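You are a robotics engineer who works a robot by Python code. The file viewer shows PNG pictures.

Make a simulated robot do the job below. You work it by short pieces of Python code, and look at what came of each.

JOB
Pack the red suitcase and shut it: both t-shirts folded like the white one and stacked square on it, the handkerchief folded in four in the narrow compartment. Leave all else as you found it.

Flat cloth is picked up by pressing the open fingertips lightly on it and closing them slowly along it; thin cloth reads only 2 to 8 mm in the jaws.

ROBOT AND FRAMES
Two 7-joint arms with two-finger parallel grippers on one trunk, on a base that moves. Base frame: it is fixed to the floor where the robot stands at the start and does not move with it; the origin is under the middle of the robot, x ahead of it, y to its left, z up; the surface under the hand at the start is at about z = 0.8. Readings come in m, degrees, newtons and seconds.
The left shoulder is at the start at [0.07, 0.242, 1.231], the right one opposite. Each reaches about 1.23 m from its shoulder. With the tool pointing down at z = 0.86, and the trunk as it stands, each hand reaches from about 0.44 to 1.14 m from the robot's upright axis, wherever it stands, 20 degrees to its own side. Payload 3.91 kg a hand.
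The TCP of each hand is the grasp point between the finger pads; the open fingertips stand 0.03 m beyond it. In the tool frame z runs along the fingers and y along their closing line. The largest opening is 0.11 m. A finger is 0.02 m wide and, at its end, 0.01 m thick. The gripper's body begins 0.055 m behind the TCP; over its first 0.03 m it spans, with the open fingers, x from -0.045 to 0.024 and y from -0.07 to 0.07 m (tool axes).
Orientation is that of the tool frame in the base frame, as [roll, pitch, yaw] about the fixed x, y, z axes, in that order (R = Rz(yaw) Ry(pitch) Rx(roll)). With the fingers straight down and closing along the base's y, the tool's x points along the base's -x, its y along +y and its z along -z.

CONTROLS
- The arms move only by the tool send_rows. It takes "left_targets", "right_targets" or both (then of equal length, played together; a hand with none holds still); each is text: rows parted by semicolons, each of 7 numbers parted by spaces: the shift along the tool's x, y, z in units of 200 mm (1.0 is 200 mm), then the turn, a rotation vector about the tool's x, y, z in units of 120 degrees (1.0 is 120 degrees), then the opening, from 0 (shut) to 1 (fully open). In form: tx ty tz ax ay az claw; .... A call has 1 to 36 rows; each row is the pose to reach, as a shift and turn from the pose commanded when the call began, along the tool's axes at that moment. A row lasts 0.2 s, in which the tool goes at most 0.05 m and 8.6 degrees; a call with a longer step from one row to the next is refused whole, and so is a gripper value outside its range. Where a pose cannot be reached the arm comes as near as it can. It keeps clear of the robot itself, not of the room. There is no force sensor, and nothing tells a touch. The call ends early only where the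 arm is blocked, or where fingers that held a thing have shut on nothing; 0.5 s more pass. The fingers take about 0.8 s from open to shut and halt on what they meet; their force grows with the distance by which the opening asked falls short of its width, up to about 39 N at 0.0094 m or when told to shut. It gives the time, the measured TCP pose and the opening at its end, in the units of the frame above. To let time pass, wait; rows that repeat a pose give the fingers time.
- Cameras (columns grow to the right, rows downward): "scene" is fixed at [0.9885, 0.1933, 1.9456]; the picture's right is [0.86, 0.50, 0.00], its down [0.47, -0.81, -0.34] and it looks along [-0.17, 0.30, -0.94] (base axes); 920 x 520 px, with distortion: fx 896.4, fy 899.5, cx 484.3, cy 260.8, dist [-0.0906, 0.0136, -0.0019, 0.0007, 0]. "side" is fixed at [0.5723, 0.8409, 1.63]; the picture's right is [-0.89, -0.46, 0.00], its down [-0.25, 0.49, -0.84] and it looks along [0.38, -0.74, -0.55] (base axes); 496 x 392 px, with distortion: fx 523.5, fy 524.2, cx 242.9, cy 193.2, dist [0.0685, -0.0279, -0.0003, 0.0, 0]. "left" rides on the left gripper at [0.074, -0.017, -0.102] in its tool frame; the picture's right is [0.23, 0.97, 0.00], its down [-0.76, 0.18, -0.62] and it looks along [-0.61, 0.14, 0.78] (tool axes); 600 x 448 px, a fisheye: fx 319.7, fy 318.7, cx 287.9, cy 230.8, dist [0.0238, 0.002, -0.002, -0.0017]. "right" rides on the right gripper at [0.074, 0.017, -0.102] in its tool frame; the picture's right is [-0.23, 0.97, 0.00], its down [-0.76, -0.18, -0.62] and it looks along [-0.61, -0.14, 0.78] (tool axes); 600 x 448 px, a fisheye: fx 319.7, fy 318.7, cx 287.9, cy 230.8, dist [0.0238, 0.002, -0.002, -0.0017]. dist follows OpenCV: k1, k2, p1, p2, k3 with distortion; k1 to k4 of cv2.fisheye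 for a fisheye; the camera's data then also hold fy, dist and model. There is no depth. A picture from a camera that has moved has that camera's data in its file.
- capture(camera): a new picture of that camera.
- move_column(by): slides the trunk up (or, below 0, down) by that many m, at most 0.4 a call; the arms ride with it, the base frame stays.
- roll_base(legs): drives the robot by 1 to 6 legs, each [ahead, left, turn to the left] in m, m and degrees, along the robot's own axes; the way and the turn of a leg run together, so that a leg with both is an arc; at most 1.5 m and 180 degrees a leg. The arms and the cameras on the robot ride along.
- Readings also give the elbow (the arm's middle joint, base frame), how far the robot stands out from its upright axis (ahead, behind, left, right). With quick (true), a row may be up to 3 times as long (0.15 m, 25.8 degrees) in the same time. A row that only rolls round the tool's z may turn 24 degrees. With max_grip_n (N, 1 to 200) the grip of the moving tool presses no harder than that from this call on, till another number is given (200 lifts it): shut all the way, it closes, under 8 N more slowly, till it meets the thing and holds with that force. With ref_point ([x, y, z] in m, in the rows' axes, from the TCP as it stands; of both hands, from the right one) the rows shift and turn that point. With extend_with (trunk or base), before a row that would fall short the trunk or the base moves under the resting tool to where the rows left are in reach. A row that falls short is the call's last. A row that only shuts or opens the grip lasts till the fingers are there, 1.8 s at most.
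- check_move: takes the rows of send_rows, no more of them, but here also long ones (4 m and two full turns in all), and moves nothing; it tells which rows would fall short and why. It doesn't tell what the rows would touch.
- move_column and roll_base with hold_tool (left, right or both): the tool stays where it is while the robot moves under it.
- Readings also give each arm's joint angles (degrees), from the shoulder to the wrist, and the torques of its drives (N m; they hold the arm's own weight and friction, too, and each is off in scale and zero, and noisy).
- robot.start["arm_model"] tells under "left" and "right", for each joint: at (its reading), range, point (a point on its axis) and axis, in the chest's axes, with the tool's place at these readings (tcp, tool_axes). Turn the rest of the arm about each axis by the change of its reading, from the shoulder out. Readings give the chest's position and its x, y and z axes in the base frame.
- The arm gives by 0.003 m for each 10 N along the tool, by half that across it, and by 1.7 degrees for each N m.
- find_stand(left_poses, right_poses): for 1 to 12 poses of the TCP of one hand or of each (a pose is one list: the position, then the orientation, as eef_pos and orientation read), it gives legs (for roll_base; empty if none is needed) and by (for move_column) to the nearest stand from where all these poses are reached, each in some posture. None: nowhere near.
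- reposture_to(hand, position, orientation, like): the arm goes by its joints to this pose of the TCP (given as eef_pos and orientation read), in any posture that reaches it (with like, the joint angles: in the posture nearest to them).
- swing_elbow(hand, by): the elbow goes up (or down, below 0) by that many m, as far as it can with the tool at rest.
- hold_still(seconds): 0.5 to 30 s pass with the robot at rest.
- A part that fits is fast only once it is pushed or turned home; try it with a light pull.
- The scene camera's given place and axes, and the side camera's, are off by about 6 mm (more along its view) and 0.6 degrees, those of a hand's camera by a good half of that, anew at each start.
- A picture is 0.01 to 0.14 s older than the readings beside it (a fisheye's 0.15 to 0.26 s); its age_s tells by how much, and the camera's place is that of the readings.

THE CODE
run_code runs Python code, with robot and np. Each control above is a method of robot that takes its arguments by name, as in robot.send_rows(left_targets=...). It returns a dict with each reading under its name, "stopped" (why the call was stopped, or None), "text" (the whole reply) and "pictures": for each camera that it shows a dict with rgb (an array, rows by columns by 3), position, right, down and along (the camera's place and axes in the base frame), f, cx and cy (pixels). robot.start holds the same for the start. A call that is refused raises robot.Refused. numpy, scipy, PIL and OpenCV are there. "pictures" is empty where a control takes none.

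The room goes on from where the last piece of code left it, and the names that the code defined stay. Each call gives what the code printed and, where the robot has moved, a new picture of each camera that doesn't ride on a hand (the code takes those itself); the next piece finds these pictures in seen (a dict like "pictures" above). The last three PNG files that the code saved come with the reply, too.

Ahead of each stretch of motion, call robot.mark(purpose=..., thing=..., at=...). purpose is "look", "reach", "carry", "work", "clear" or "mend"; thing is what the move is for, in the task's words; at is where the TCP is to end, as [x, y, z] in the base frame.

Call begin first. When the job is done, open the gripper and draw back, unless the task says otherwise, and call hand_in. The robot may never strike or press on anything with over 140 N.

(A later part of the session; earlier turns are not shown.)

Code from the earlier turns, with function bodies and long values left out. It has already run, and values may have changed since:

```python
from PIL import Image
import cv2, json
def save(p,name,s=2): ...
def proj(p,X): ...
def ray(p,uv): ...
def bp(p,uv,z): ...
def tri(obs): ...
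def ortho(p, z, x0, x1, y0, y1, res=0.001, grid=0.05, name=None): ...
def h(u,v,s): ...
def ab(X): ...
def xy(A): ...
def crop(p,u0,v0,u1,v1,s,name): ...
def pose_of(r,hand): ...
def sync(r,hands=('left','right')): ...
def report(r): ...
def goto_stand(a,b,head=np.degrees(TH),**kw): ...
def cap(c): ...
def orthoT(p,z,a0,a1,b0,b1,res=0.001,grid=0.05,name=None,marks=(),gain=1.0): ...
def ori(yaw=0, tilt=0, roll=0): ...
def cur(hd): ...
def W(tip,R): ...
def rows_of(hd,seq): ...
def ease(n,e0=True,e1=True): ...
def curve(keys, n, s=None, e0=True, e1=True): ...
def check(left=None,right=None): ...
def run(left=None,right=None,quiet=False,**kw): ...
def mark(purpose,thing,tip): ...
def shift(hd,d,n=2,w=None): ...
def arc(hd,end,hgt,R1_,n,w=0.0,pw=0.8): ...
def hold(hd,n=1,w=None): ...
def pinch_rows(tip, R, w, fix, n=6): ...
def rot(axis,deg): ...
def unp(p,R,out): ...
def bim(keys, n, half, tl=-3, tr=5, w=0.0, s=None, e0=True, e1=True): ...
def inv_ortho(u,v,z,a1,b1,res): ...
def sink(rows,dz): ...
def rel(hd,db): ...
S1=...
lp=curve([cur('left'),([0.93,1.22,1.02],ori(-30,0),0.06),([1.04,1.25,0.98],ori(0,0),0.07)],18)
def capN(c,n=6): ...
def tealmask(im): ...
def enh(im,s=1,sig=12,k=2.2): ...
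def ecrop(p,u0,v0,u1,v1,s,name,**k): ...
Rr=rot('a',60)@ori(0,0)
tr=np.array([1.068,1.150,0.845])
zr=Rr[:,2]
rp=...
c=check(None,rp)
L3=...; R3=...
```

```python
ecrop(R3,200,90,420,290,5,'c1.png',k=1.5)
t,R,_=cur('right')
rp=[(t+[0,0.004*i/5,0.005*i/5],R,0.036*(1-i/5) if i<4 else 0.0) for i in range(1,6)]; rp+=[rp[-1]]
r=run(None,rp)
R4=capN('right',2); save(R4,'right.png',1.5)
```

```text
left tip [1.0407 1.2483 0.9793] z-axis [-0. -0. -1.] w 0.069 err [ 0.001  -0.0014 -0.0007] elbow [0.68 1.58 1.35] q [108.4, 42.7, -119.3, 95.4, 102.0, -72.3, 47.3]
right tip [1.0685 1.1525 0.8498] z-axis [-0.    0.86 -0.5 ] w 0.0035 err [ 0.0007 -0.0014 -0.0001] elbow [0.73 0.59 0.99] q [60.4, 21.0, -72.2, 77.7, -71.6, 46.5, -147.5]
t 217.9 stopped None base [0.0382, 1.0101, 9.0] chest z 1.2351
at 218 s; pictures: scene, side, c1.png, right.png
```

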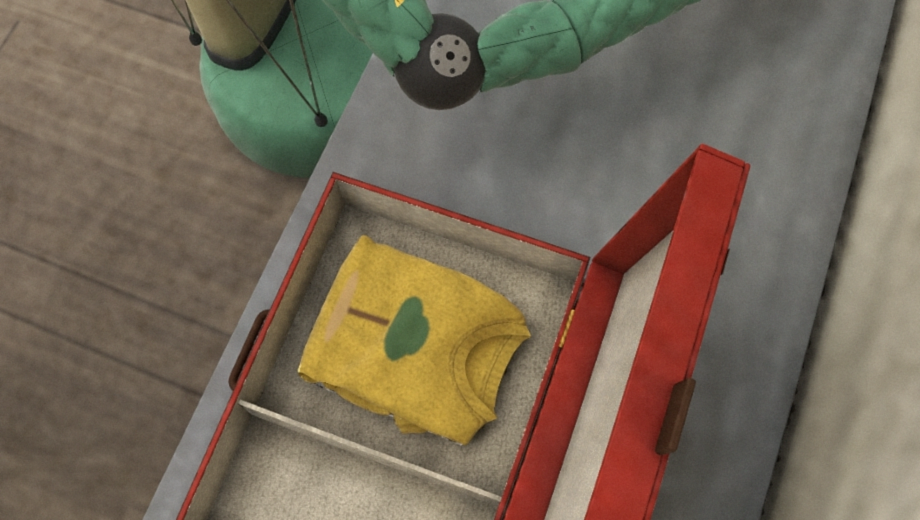

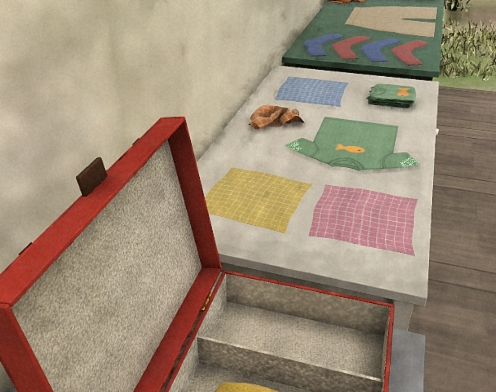

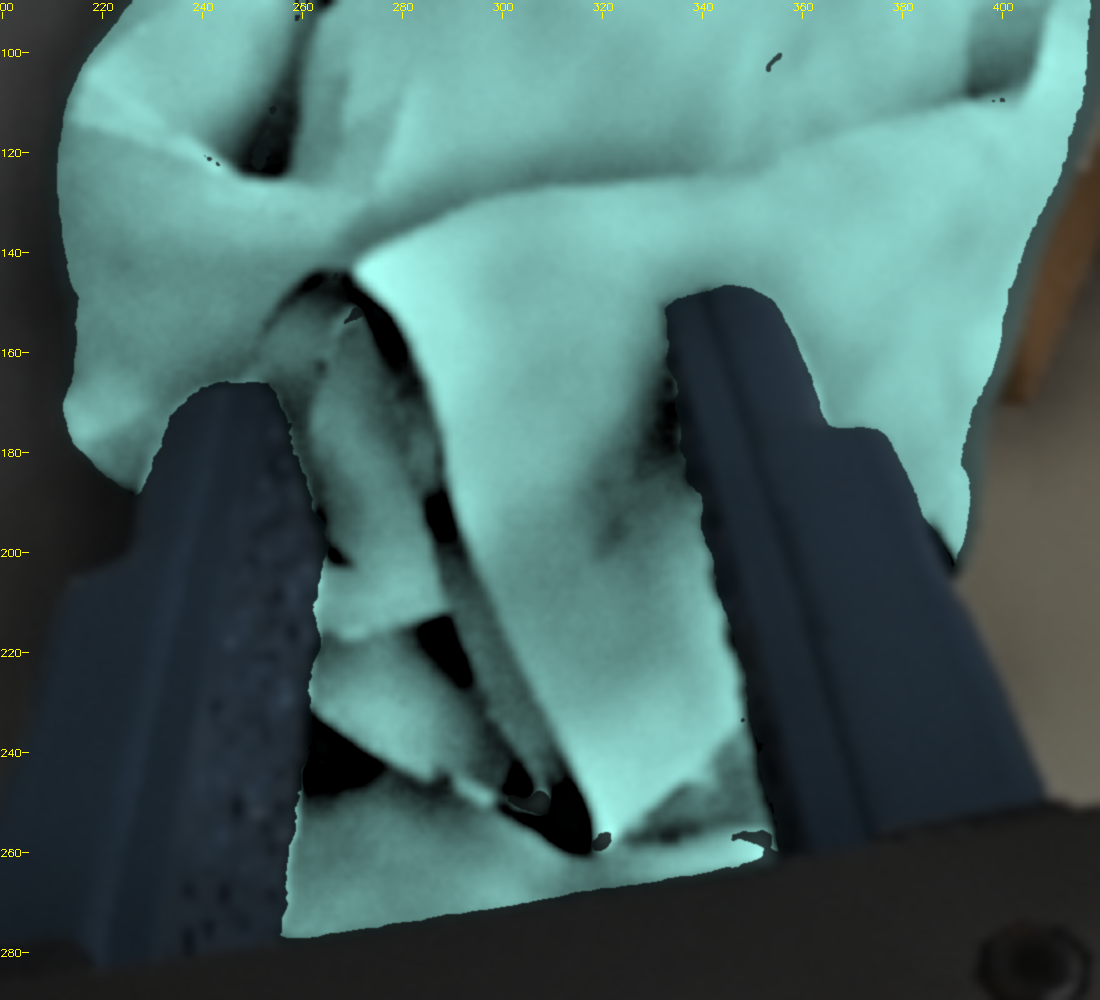

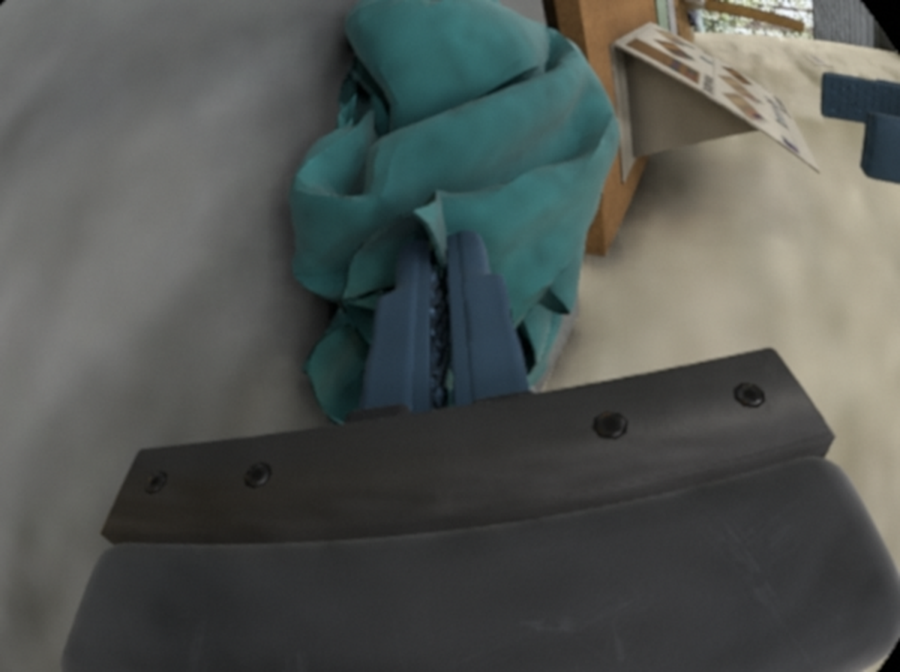

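```python
mark('work','teal t-shirt, lift so it hangs out',[1.0,0.92,1.45])
rp=curve([cur('right'),([1.066,1.10,0.93],rot('a',58)@ori(0,0),0.0),([1.04,1.0,1.15],rot('a',52)@ori(0,-5),0.0),([1.0,0.92,1.45],rot('a',42)@ori(0,-20),0.0)],22)
lp=curve([cur('left'),([0.95,1.29,1.06],rot('a',-25)@ori(0,0),0.05),([0.854,1.23,1.19],rot('a',-65)@ori(0,0),0.04)],22)
c=check(lp,rp)
if 'every row' in c['text']:
    r=run(lp,rp)
    robot.hold_still(seconds=0.6)
    L3=capN('left',4);R3=capN('right',3)
    save(L3,'left.png',2);save(R3,'right.png',1.5)
```

```text
left step [np.float64(0.016364270663408034), np.float64(3.68744655031267)]
right step [np.float64(0.03725176139554094), np.float64(2.109197438882069)]
every row is in reach
left tip [0.8539 1.2289 1.1907] z-axis [ 0.   -0.9  -0.43] w 0.041 err [-0.     -0.0012  0.0008] elbow [0.46 1.74 1.27] q [102.1, 74.1, -97.5, 117.6, 150.0, -52.2, 24.2]
right tip [0.9998 0.9171 1.4502] z-axis [ 0.34  0.63 -0.7 ] w 0.0035 err [ 0.0003 -0.0029  0.0002] elbow [0.68 0.42 1.35] q [103.4, 41.4, -66.2, 97.5, -74.6, 74.2, -110.2]
t 223.9 stopped None base [0.0382, 1.0101, 9.0] chest z 1.2352
at 226 s; pictures: scene, side, left.png, right.png
```

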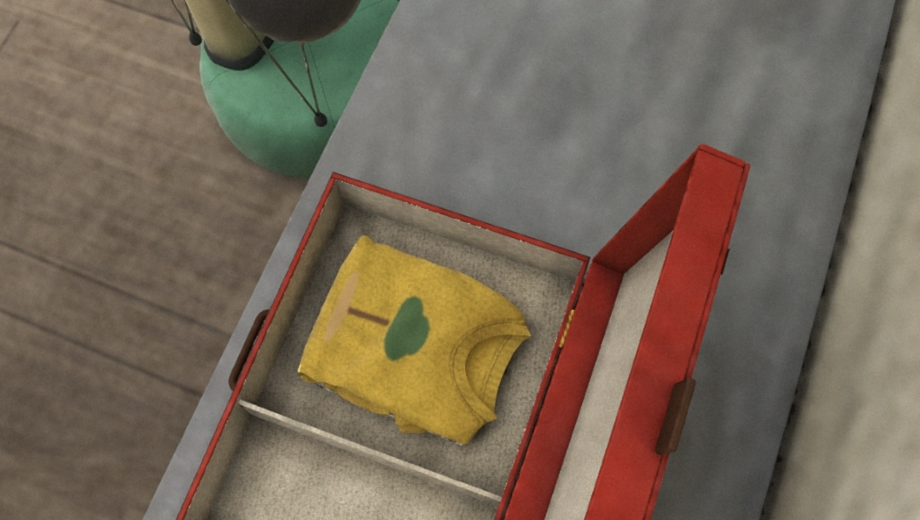

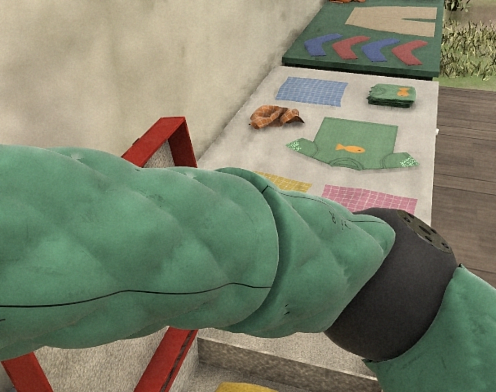

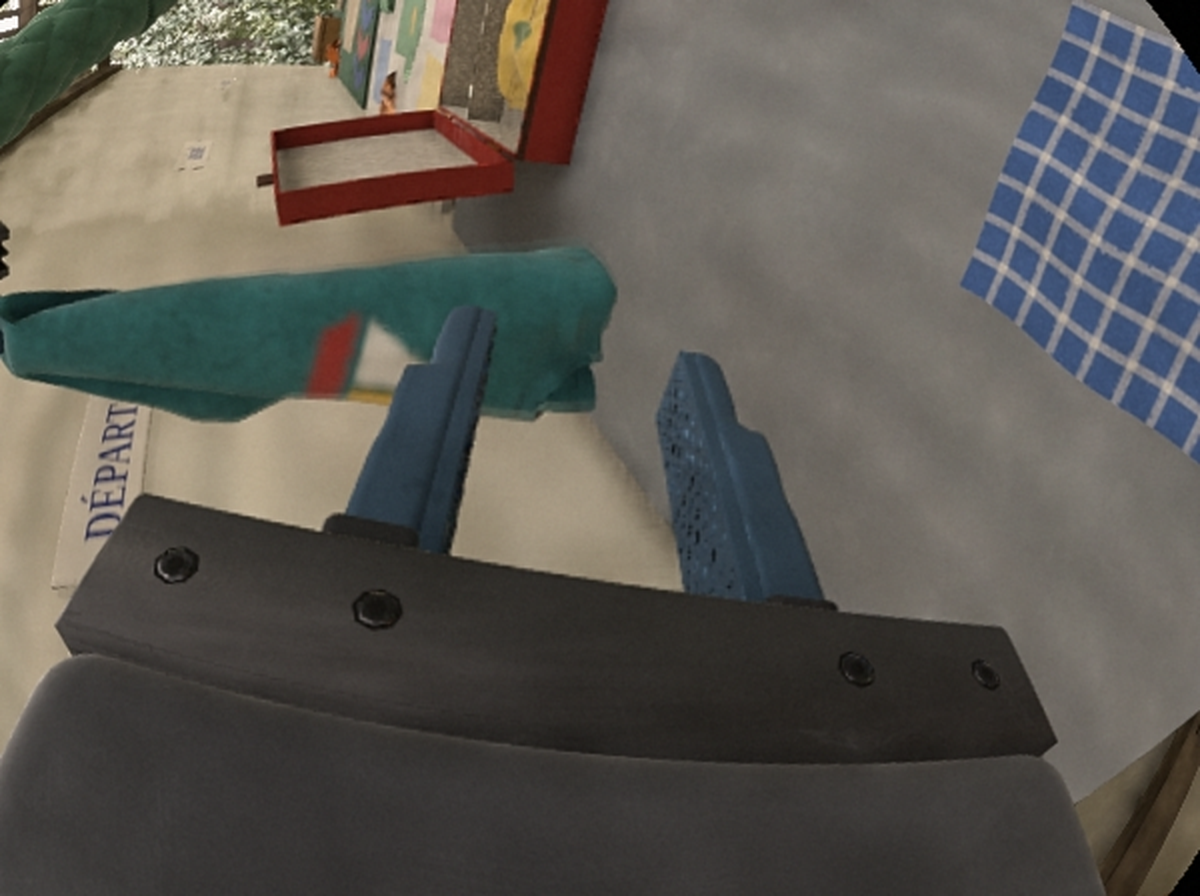

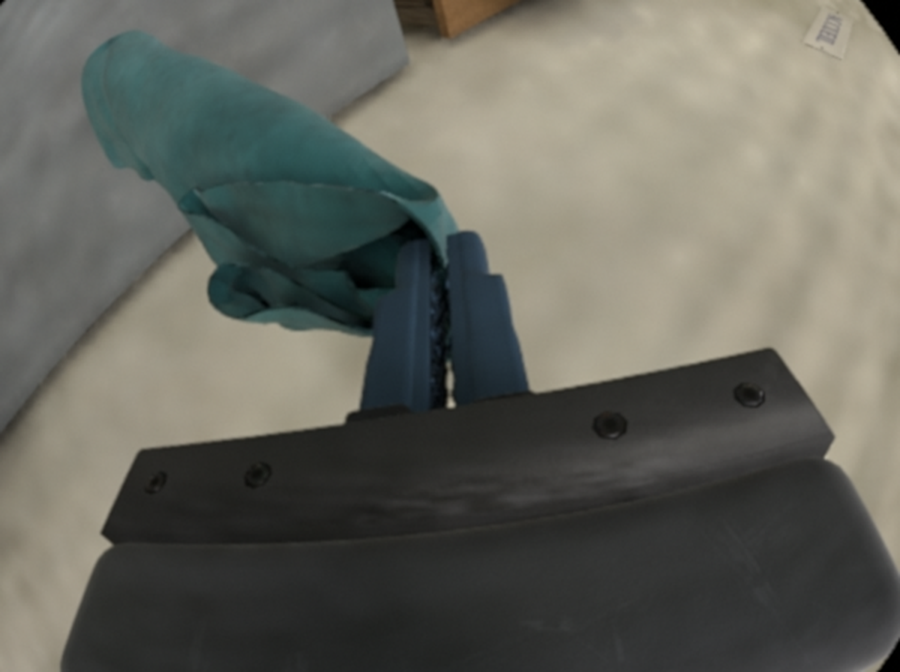

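```python
def virt(p,target,fov_w,fov_h,res,up=(0,0,1)):
    # upright virtual view through a plane at 'target' (table frame), vertical and facing the camera
    C=ab(p['position']); T=np.array(target,float); n=T-C; n[2]=0; n/=np.linalg.norm(n); rt=np.cross(n,[0,0,1])
    us=np.arange(-fov_w/2,fov_w/2,res); zs=np.arange(fov_h/2,-fov_h/2,-res)
    G=T+us[None,:,None]*rt+zs[:,None,None]*np.array([0,0,1.])
    uv=proj(p,xy(G)).astype(np.float32)
    return cv2.remap(p.get('f32',p['rgb']),uv[...,0],uv[...,1],cv2.INTER_CUBIC),G
im,G=virt(L3,[1.0,0.93,1.15],0.36,0.72,0.0007)
a=enh(im,1,sig=25,k=2.0); b=np.clip(im*1.4,0,255).astype(np.uint8)
for z in np.arange(0.8,1.5,0.05):
    r_=int((1.51-z)/0.0007); cv2.putText(a,'%.2f'%z,(0,r_+4),0,0.4,(255,255,0),1)
Image.fromarray(np.hstack([a,b])).save('c1.png')
ecrop(R3,45,10,320,235,4.4,'c2.png',k=1.6)
```

```text
code56:10: RuntimeWarning: invalid value encountered in log
  g=np.log(im[...,1]+im[...,2]+8)
code56:16: RuntimeWarning: invalid value encountered in cast
  return np.clip(out*(1-mm)+col*mm,0,255).astype(np.uint8)
at 226 s; pictures: c1.png, c2.png
```

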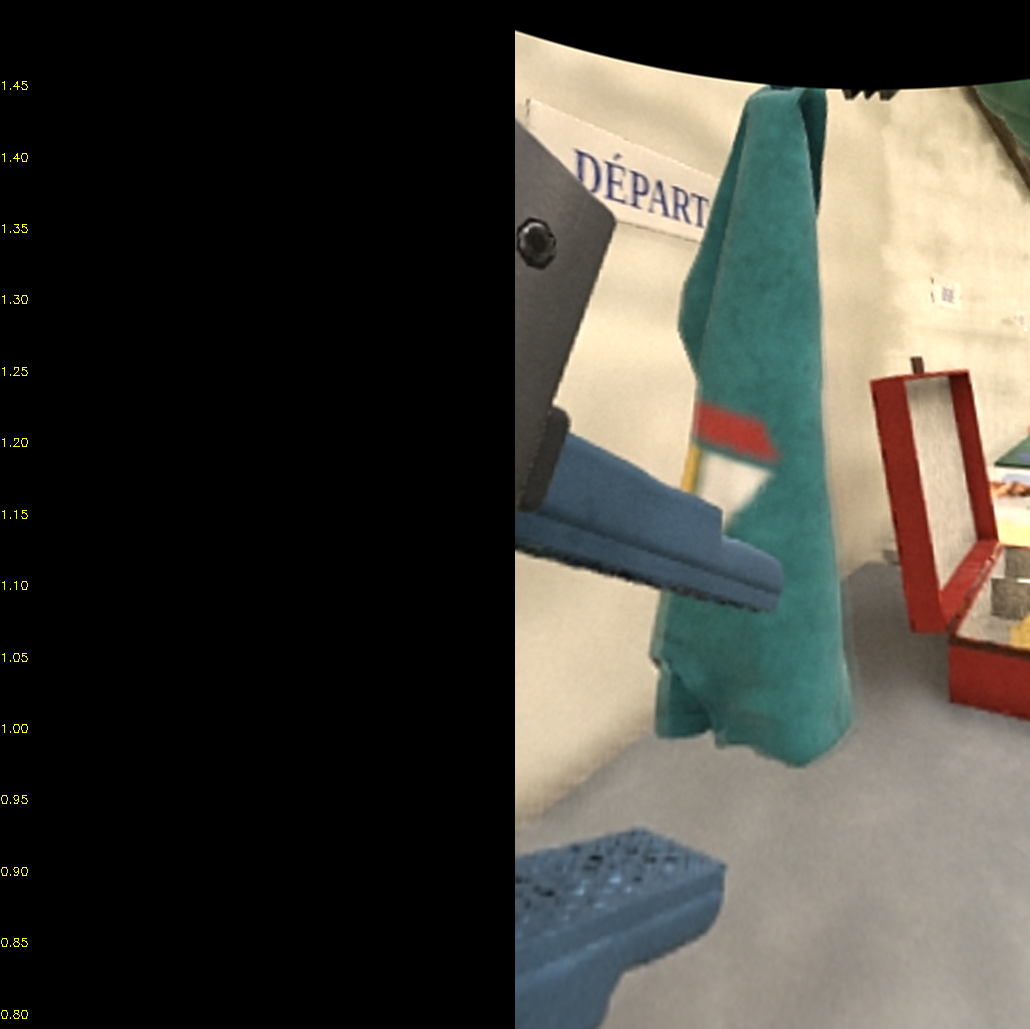

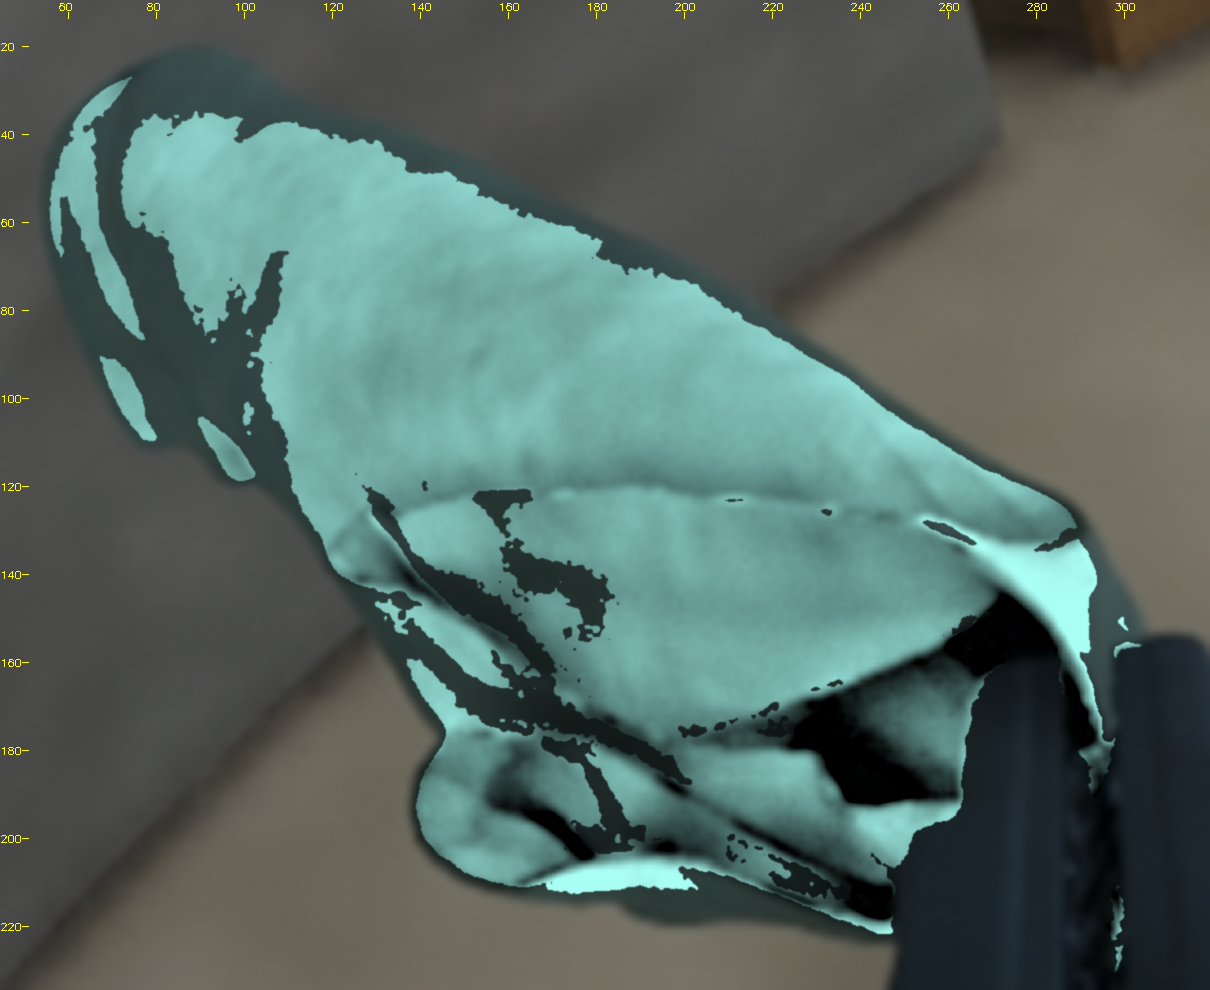

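```python
def tealmask(im):
    im=im.astype(np.float32); return (im[...,1]>1.13*im[...,0]+3)&(im[...,1]>0.93*im[...,2])
_enh=enh
def enh(im,s=1,sig=12,k=2.2):
    im=np.maximum(im.astype(np.float32),0)
    if s!=1: im=np.maximum(cv2.resize(im,None,fx=s,fy=s,interpolation=cv2.INTER_CUBIC),0)
    return _enh(im,1,sig*s,k)
mark('work','teal t-shirt, lay it out',[1.06,0.94,0.83])
rp=curve([cur('right'),([0.86,0.68,1.36],rot('a',38)@ori(-3,-18),0.0),([0.755,0.555,1.275],rot('a',30)@ori(-8,-15),0.0),([0.80,0.61,1.215],rot('a',24)@ori(-12,-12),0.0),([0.94,0.785,1.01],rot('a',8)@ori(-25,-4),0.0),([1.07,0.945,0.83],ori(-38,0),0.0)],36)
c=check(None,rp)
if 'every row' in c['text']:
    r=run(None,rp)
    L3=capN('left',4);R3=capN('right',3)
    save(L3,'left.png',2);save(R3,'right.png',1.5)
```

```text
right step [np.float64(0.046044850452498606), np.float64(3.1506649984355546)]
every row is in reach
left tip [0.8534 1.2282 1.1908] z-axis [ 0.   -0.9  -0.43] w 0.041 err [-0.0003 -0.002   0.0009] elbow [0.46 1.74 1.27] q [103.5, 74.0, -98.9, 117.9, 150.3, -51.9, 24.1]
right tip [1.0693 0.9421 0.8297] z-axis [ 0.  0. -1.] w 0.0035 err [-0.0002 -0.003  -0.0003] elbow [0.76 0.54 1.12] q [76.6, 26.0, -89.0, 82.7, -101.7, 83.3, -85.3]
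t 233.7 stopped None base [0.0382, 1.0101, 9.1] chest z 1.2348
at 234 s; pictures: scene, side, left.png, right.png
```

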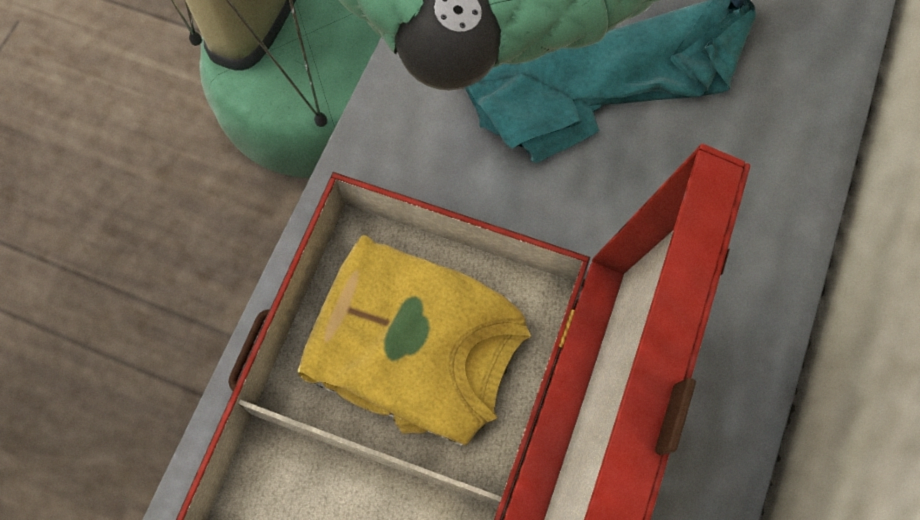

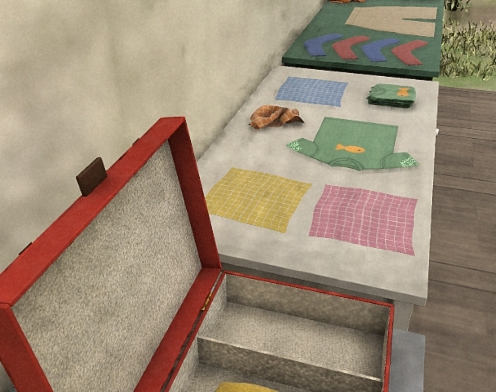

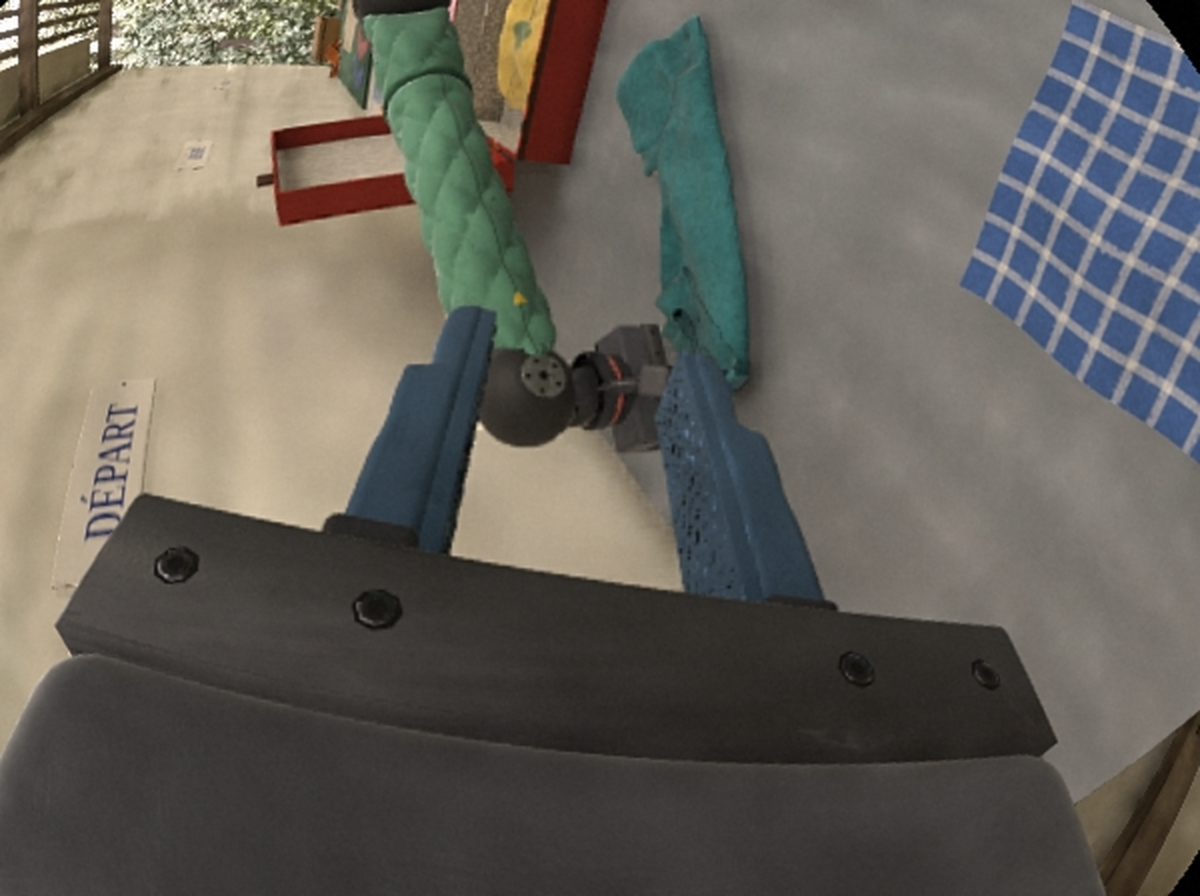

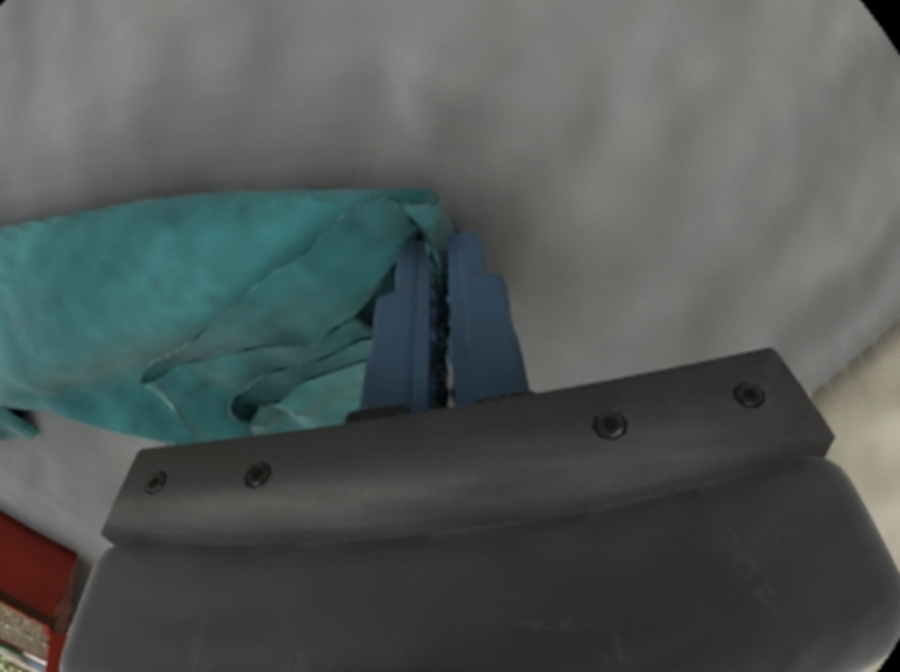

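```python
mark('reach','teal t-shirt, hem corners',[0.99,0.90,0.96])
t,R,_=cur('right')
rp=curve([cur('right'),(t+[0.003,0.004,0.002],R,0.03),(t+[0.006,0.006,0.05],R,0.05),([1.04,0.75,0.98],ori(-20,0),0.08),([0.93,0.60,1.0],ori(0,5),0.1)],20,s=[0,0.1,0.25,0.65,1],e0=False)
lp=curve([cur('left'),([0.88,1.16,1.14],rot('a',-48)@ori(0,2),0.06),([0.96,0.98,1.02],rot('a',-12)@ori(0,10),0.09),([0.99,0.89,0.96],ori(0,12),0.1)],20,s=[0,0.35,0.75,1])
c=check(lp,rp)
if 'every row' in c['text']:
    r=run(lp,rp)
    L3=capN('left',8);R3=capN('right',4);S1=capN('scene',4)
    save(L3,'left.png',2)
def eortho(p,z,a0,a1,b0,b1,res,grid=0.02,k=2.2,sig=0.02,marks=()):
    As=np.arange(a1,a0,-res); Bs=np.arange(b1,b0,-res); A,B=np.meshgrid(As,Bs,indexing='ij')
    uv=proj(p,xy(np.stack([A,B,np.full_like(A,z)],-1))).astype(np.float32)
    im=enh(cv2.remap(p.get('f32',p['rgb'].astype(np.float32)),uv[...,0],uv[...,1],cv2.INTER_CUBIC),1,sig/res,k)
    for g in np.arange(np.ceil(a0/grid)*grid,a1,grid):
        r_=int(round((a1-g)/res)); cv2.putText(im,'%.2f'%g,(2,r_+4),0,0.35,(255,255,0),1)
        for g2 in np.arange(np.ceil(b0/grid)*grid,b1,grid): cv2.circle(im,(int(round((b1-g2)/res)),r_),1,(255,120,0),-1)
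    for g in np.arange(np.ceil(b0/grid)*grid,b1,grid):
        cv2.putText(im,'%.2f'%g,(int(round((b1-g)/res))-12,10),0,0.35,(255,255,0),1)
    for m in marks: cv2.circle(im,(int(round((b1-m[1])/res)),int(round((a1-m[0])/res))),5,(255,0,255),1)
    return im
Image.fromarray(eortho(L3,0.815,0.84,1.14,0.68,1.02,0.0003)).save('o1.png')
Image.fromarray(eortho(S1,0.815,0.66,1.14,0.5,1.02,0.0006,grid=0.04)).save('o2.png')
```

```text
left step [np.float64(0.042154777351439125), np.float64(5.746206586920008)]
right step [np.float64(0.041092913355532196), np.float64(2.9032998760933664)]
every row is in reach
left tip [0.9901 0.8888 0.9596] z-axis [-0.21  0.   -0.98] w 0.0991 err [ 0.0003 -0.0012 -0.0003] elbow [0.79 1.3  1.37] q [106.5, 10.3, -119.7, 83.5, 121.5, -71.7, 60.9]
right tip [0.9304 0.5977 0.9988] z-axis [-0.09  0.   -1.  ] w 0.0994 err [ 0.0008 -0.0023 -0.0012] elbow [0.55 0.28 1.21] q [84.8, 62.7, -84.2, 106.5, -88.9, 94.9, -136.2]
t 239.0 stopped None base [0.0382, 1.0101, 9.0] chest z 1.2349
at 239 s; pictures: scene, side, left.png, o1.png, o2.png
```

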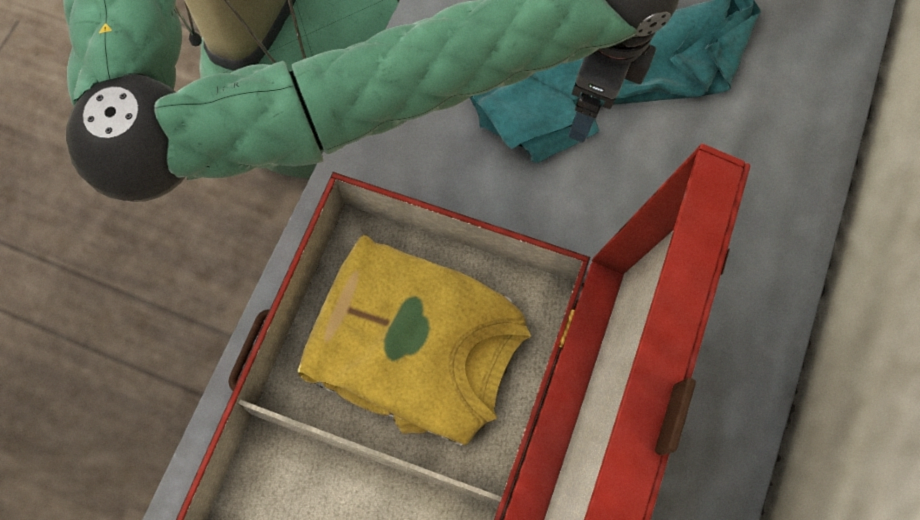

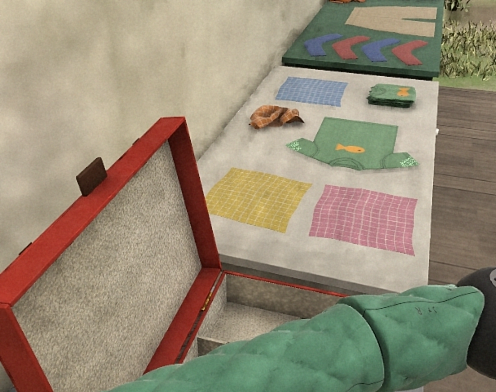

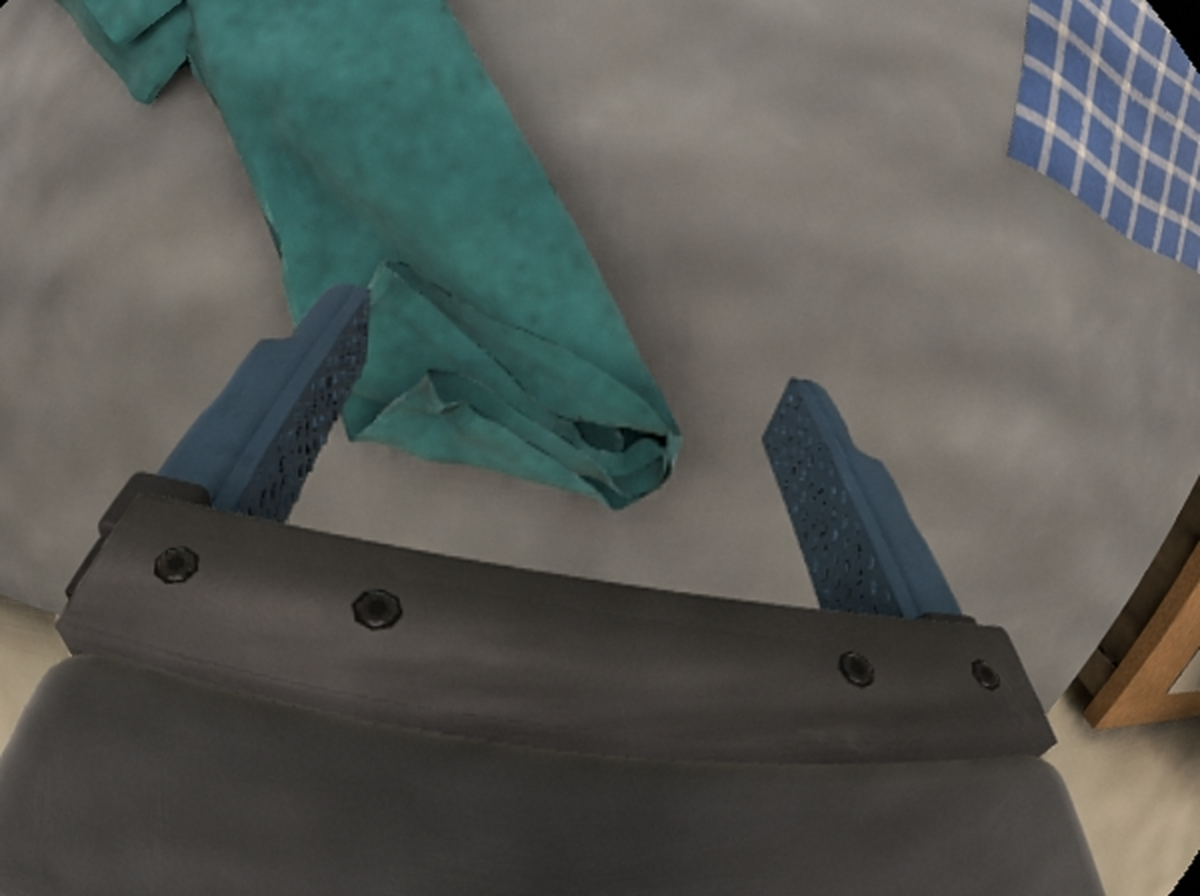

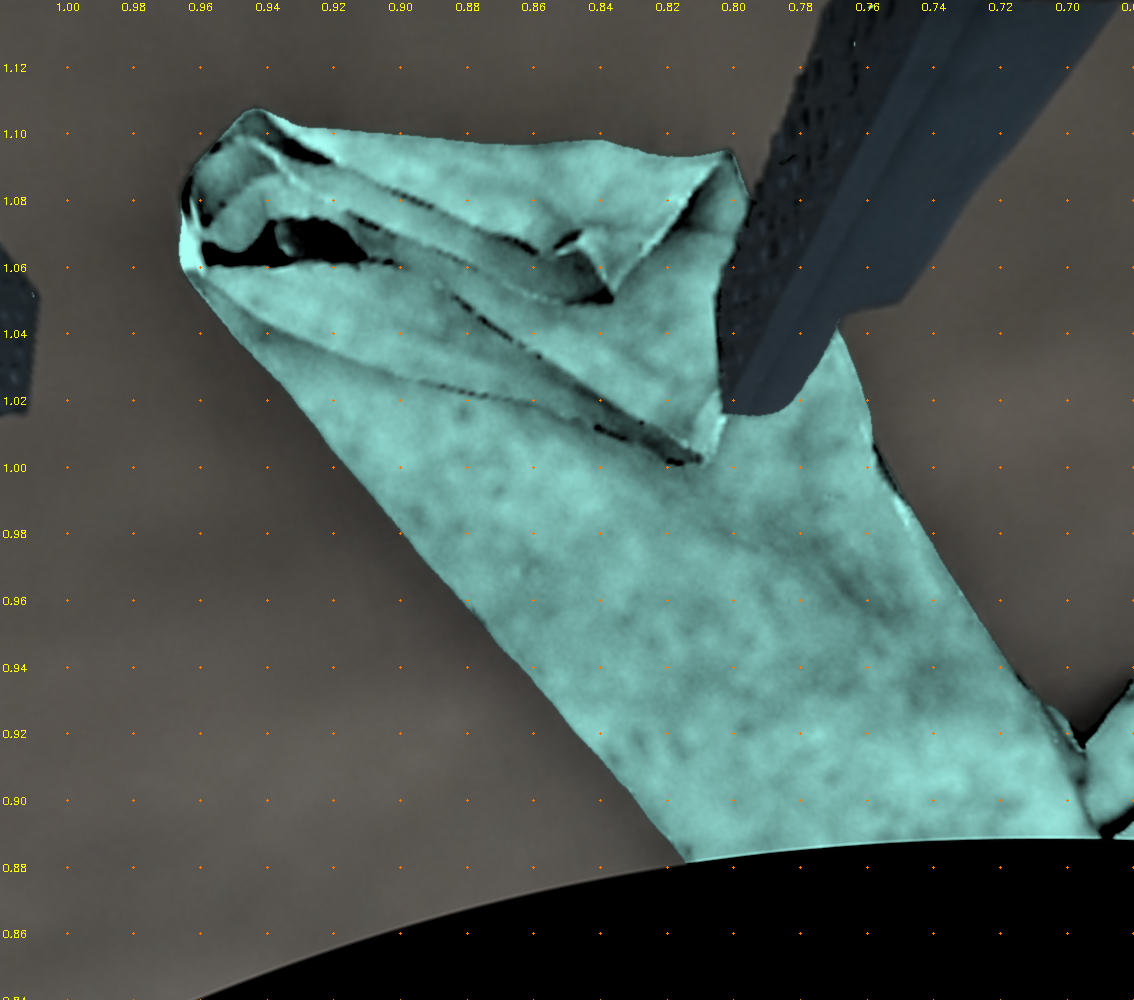

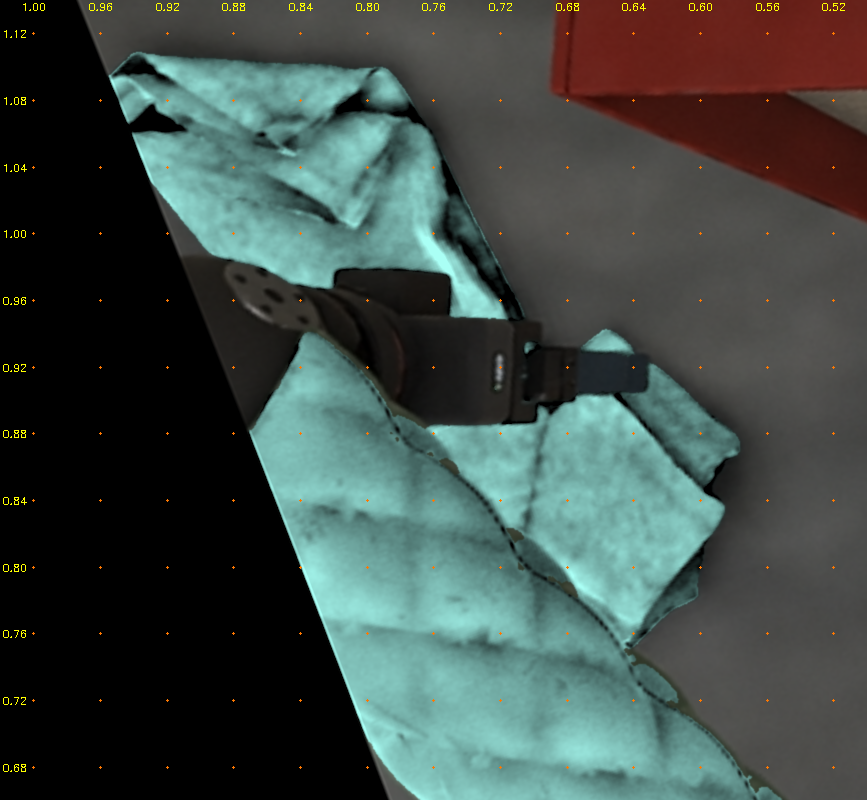

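```python
save(R3,'right.png',2)
Image.fromarray(eortho(R3,0.812,0.66,1.12,0.52,0.98,0.0005,grid=0.02)).save('o1.png')
```

```text
at 239 s; pictures: right.png, o1.png
```

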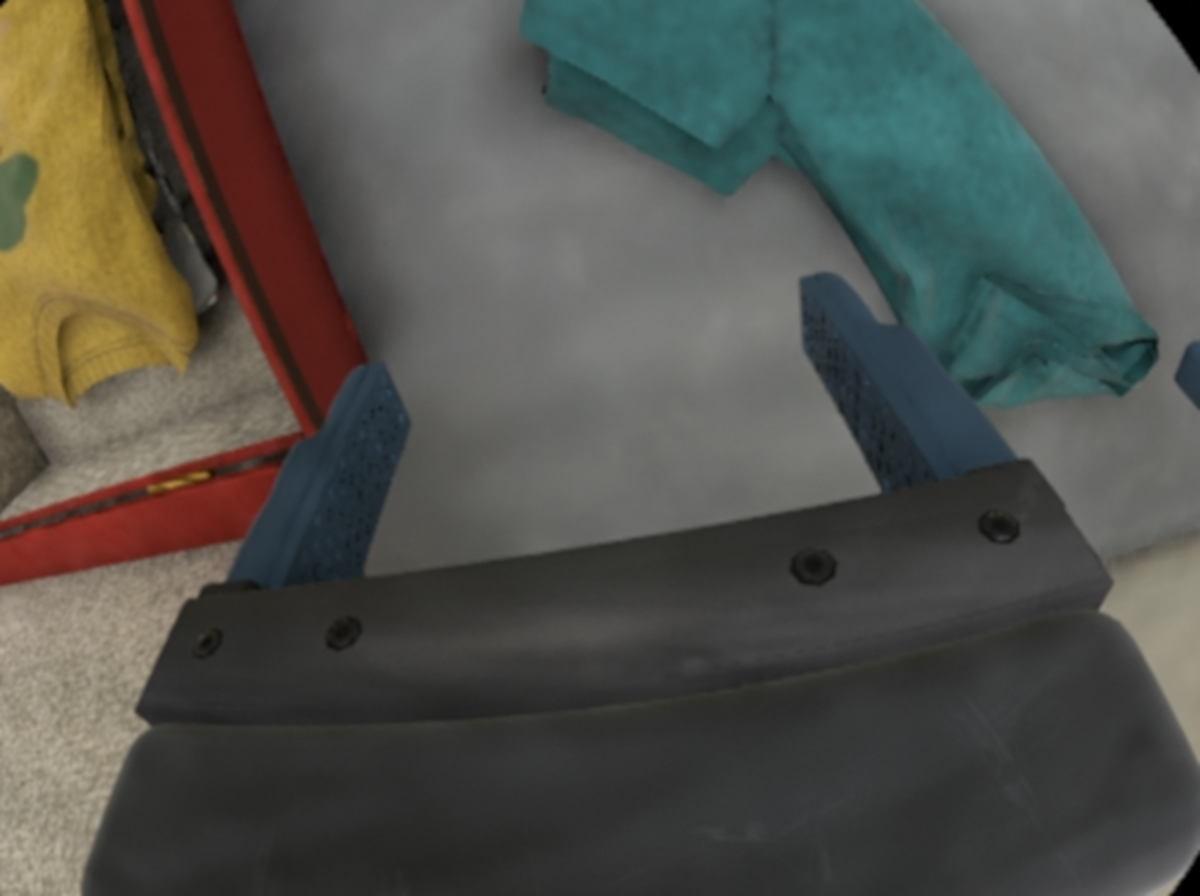

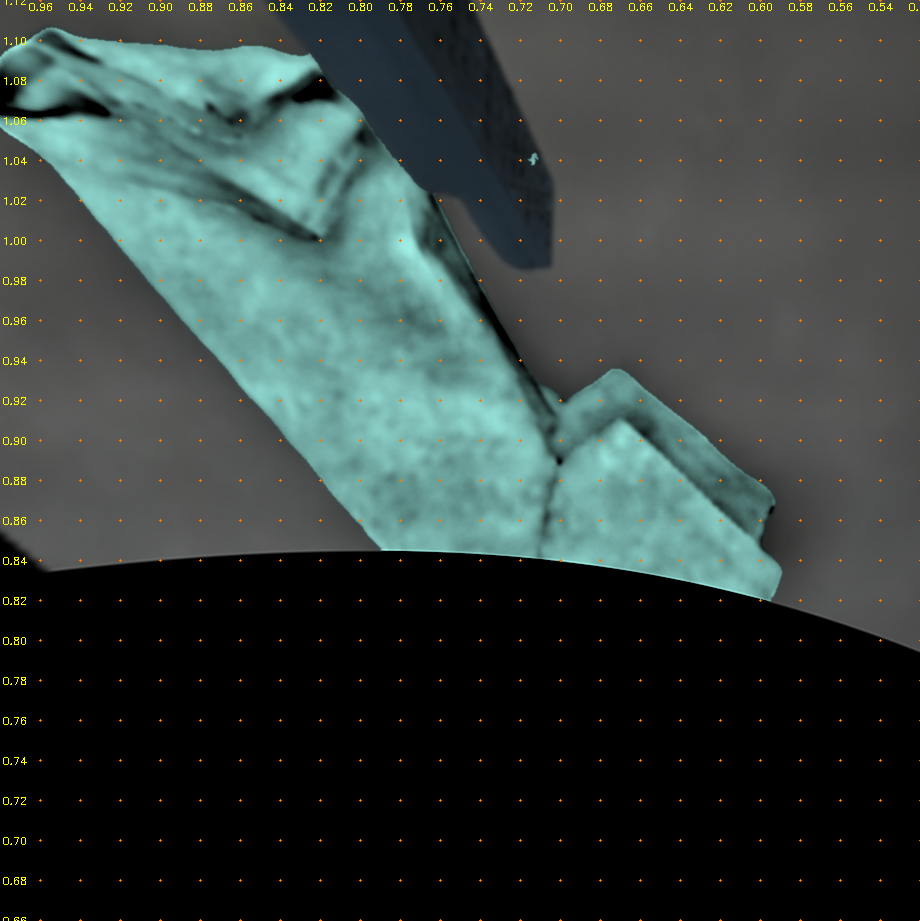

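```python
mark('reach','teal t-shirt, upper shoulder',[0.80,0.69,0.96])
lp=curve([cur('left'),([0.80,0.87,0.96],ori(0,12),0.1)],8)
rp=curve([cur('right'),([0.82,0.59,1.02],ori(-15,0),0.06)],8)
c=check(lp,rp)
r=run(lp,rp,quiet=True)
r=goto_stand(0.19,0.81)
L3=capN('left',8)
save(L3,'left.png',2)
Image.fromarray(eortho(L3,0.815,0.66,0.98,0.54,0.88,0.00033,grid=0.02)).save('o1.png')
```

```text
left step [np.float64(0.029478376577907868), np.float64(1.6823938971088624e-15)]
right step [np.float64(0.017720610075242615), np.float64(2.438950107377914)]
every row is in reach
left tip [0.79   0.689  0.9597] z-axis [-0.21  0.   -0.98] w 0.0991 err [0. 0. 0.] elbow [0.76 1.13 1.43] q [112.7, 11.6, -120.8, 108.5, 118.5, -60.7, 80.3]
right tip [0.8119 0.4076 1.0183] z-axis [-0.  0. -1.] w 0.0597 err [0. 0. 0.] elbow [0.45 0.06 1.22] q [84.6, 73.5, -82.5, 123.2, -90.5, 92.7, -115.7]
t 242.8 stopped None base [0.0637, 0.8338, 9.2] chest z 1.2351
at 243 s; pictures: scene, side, left.png, o1.png
```

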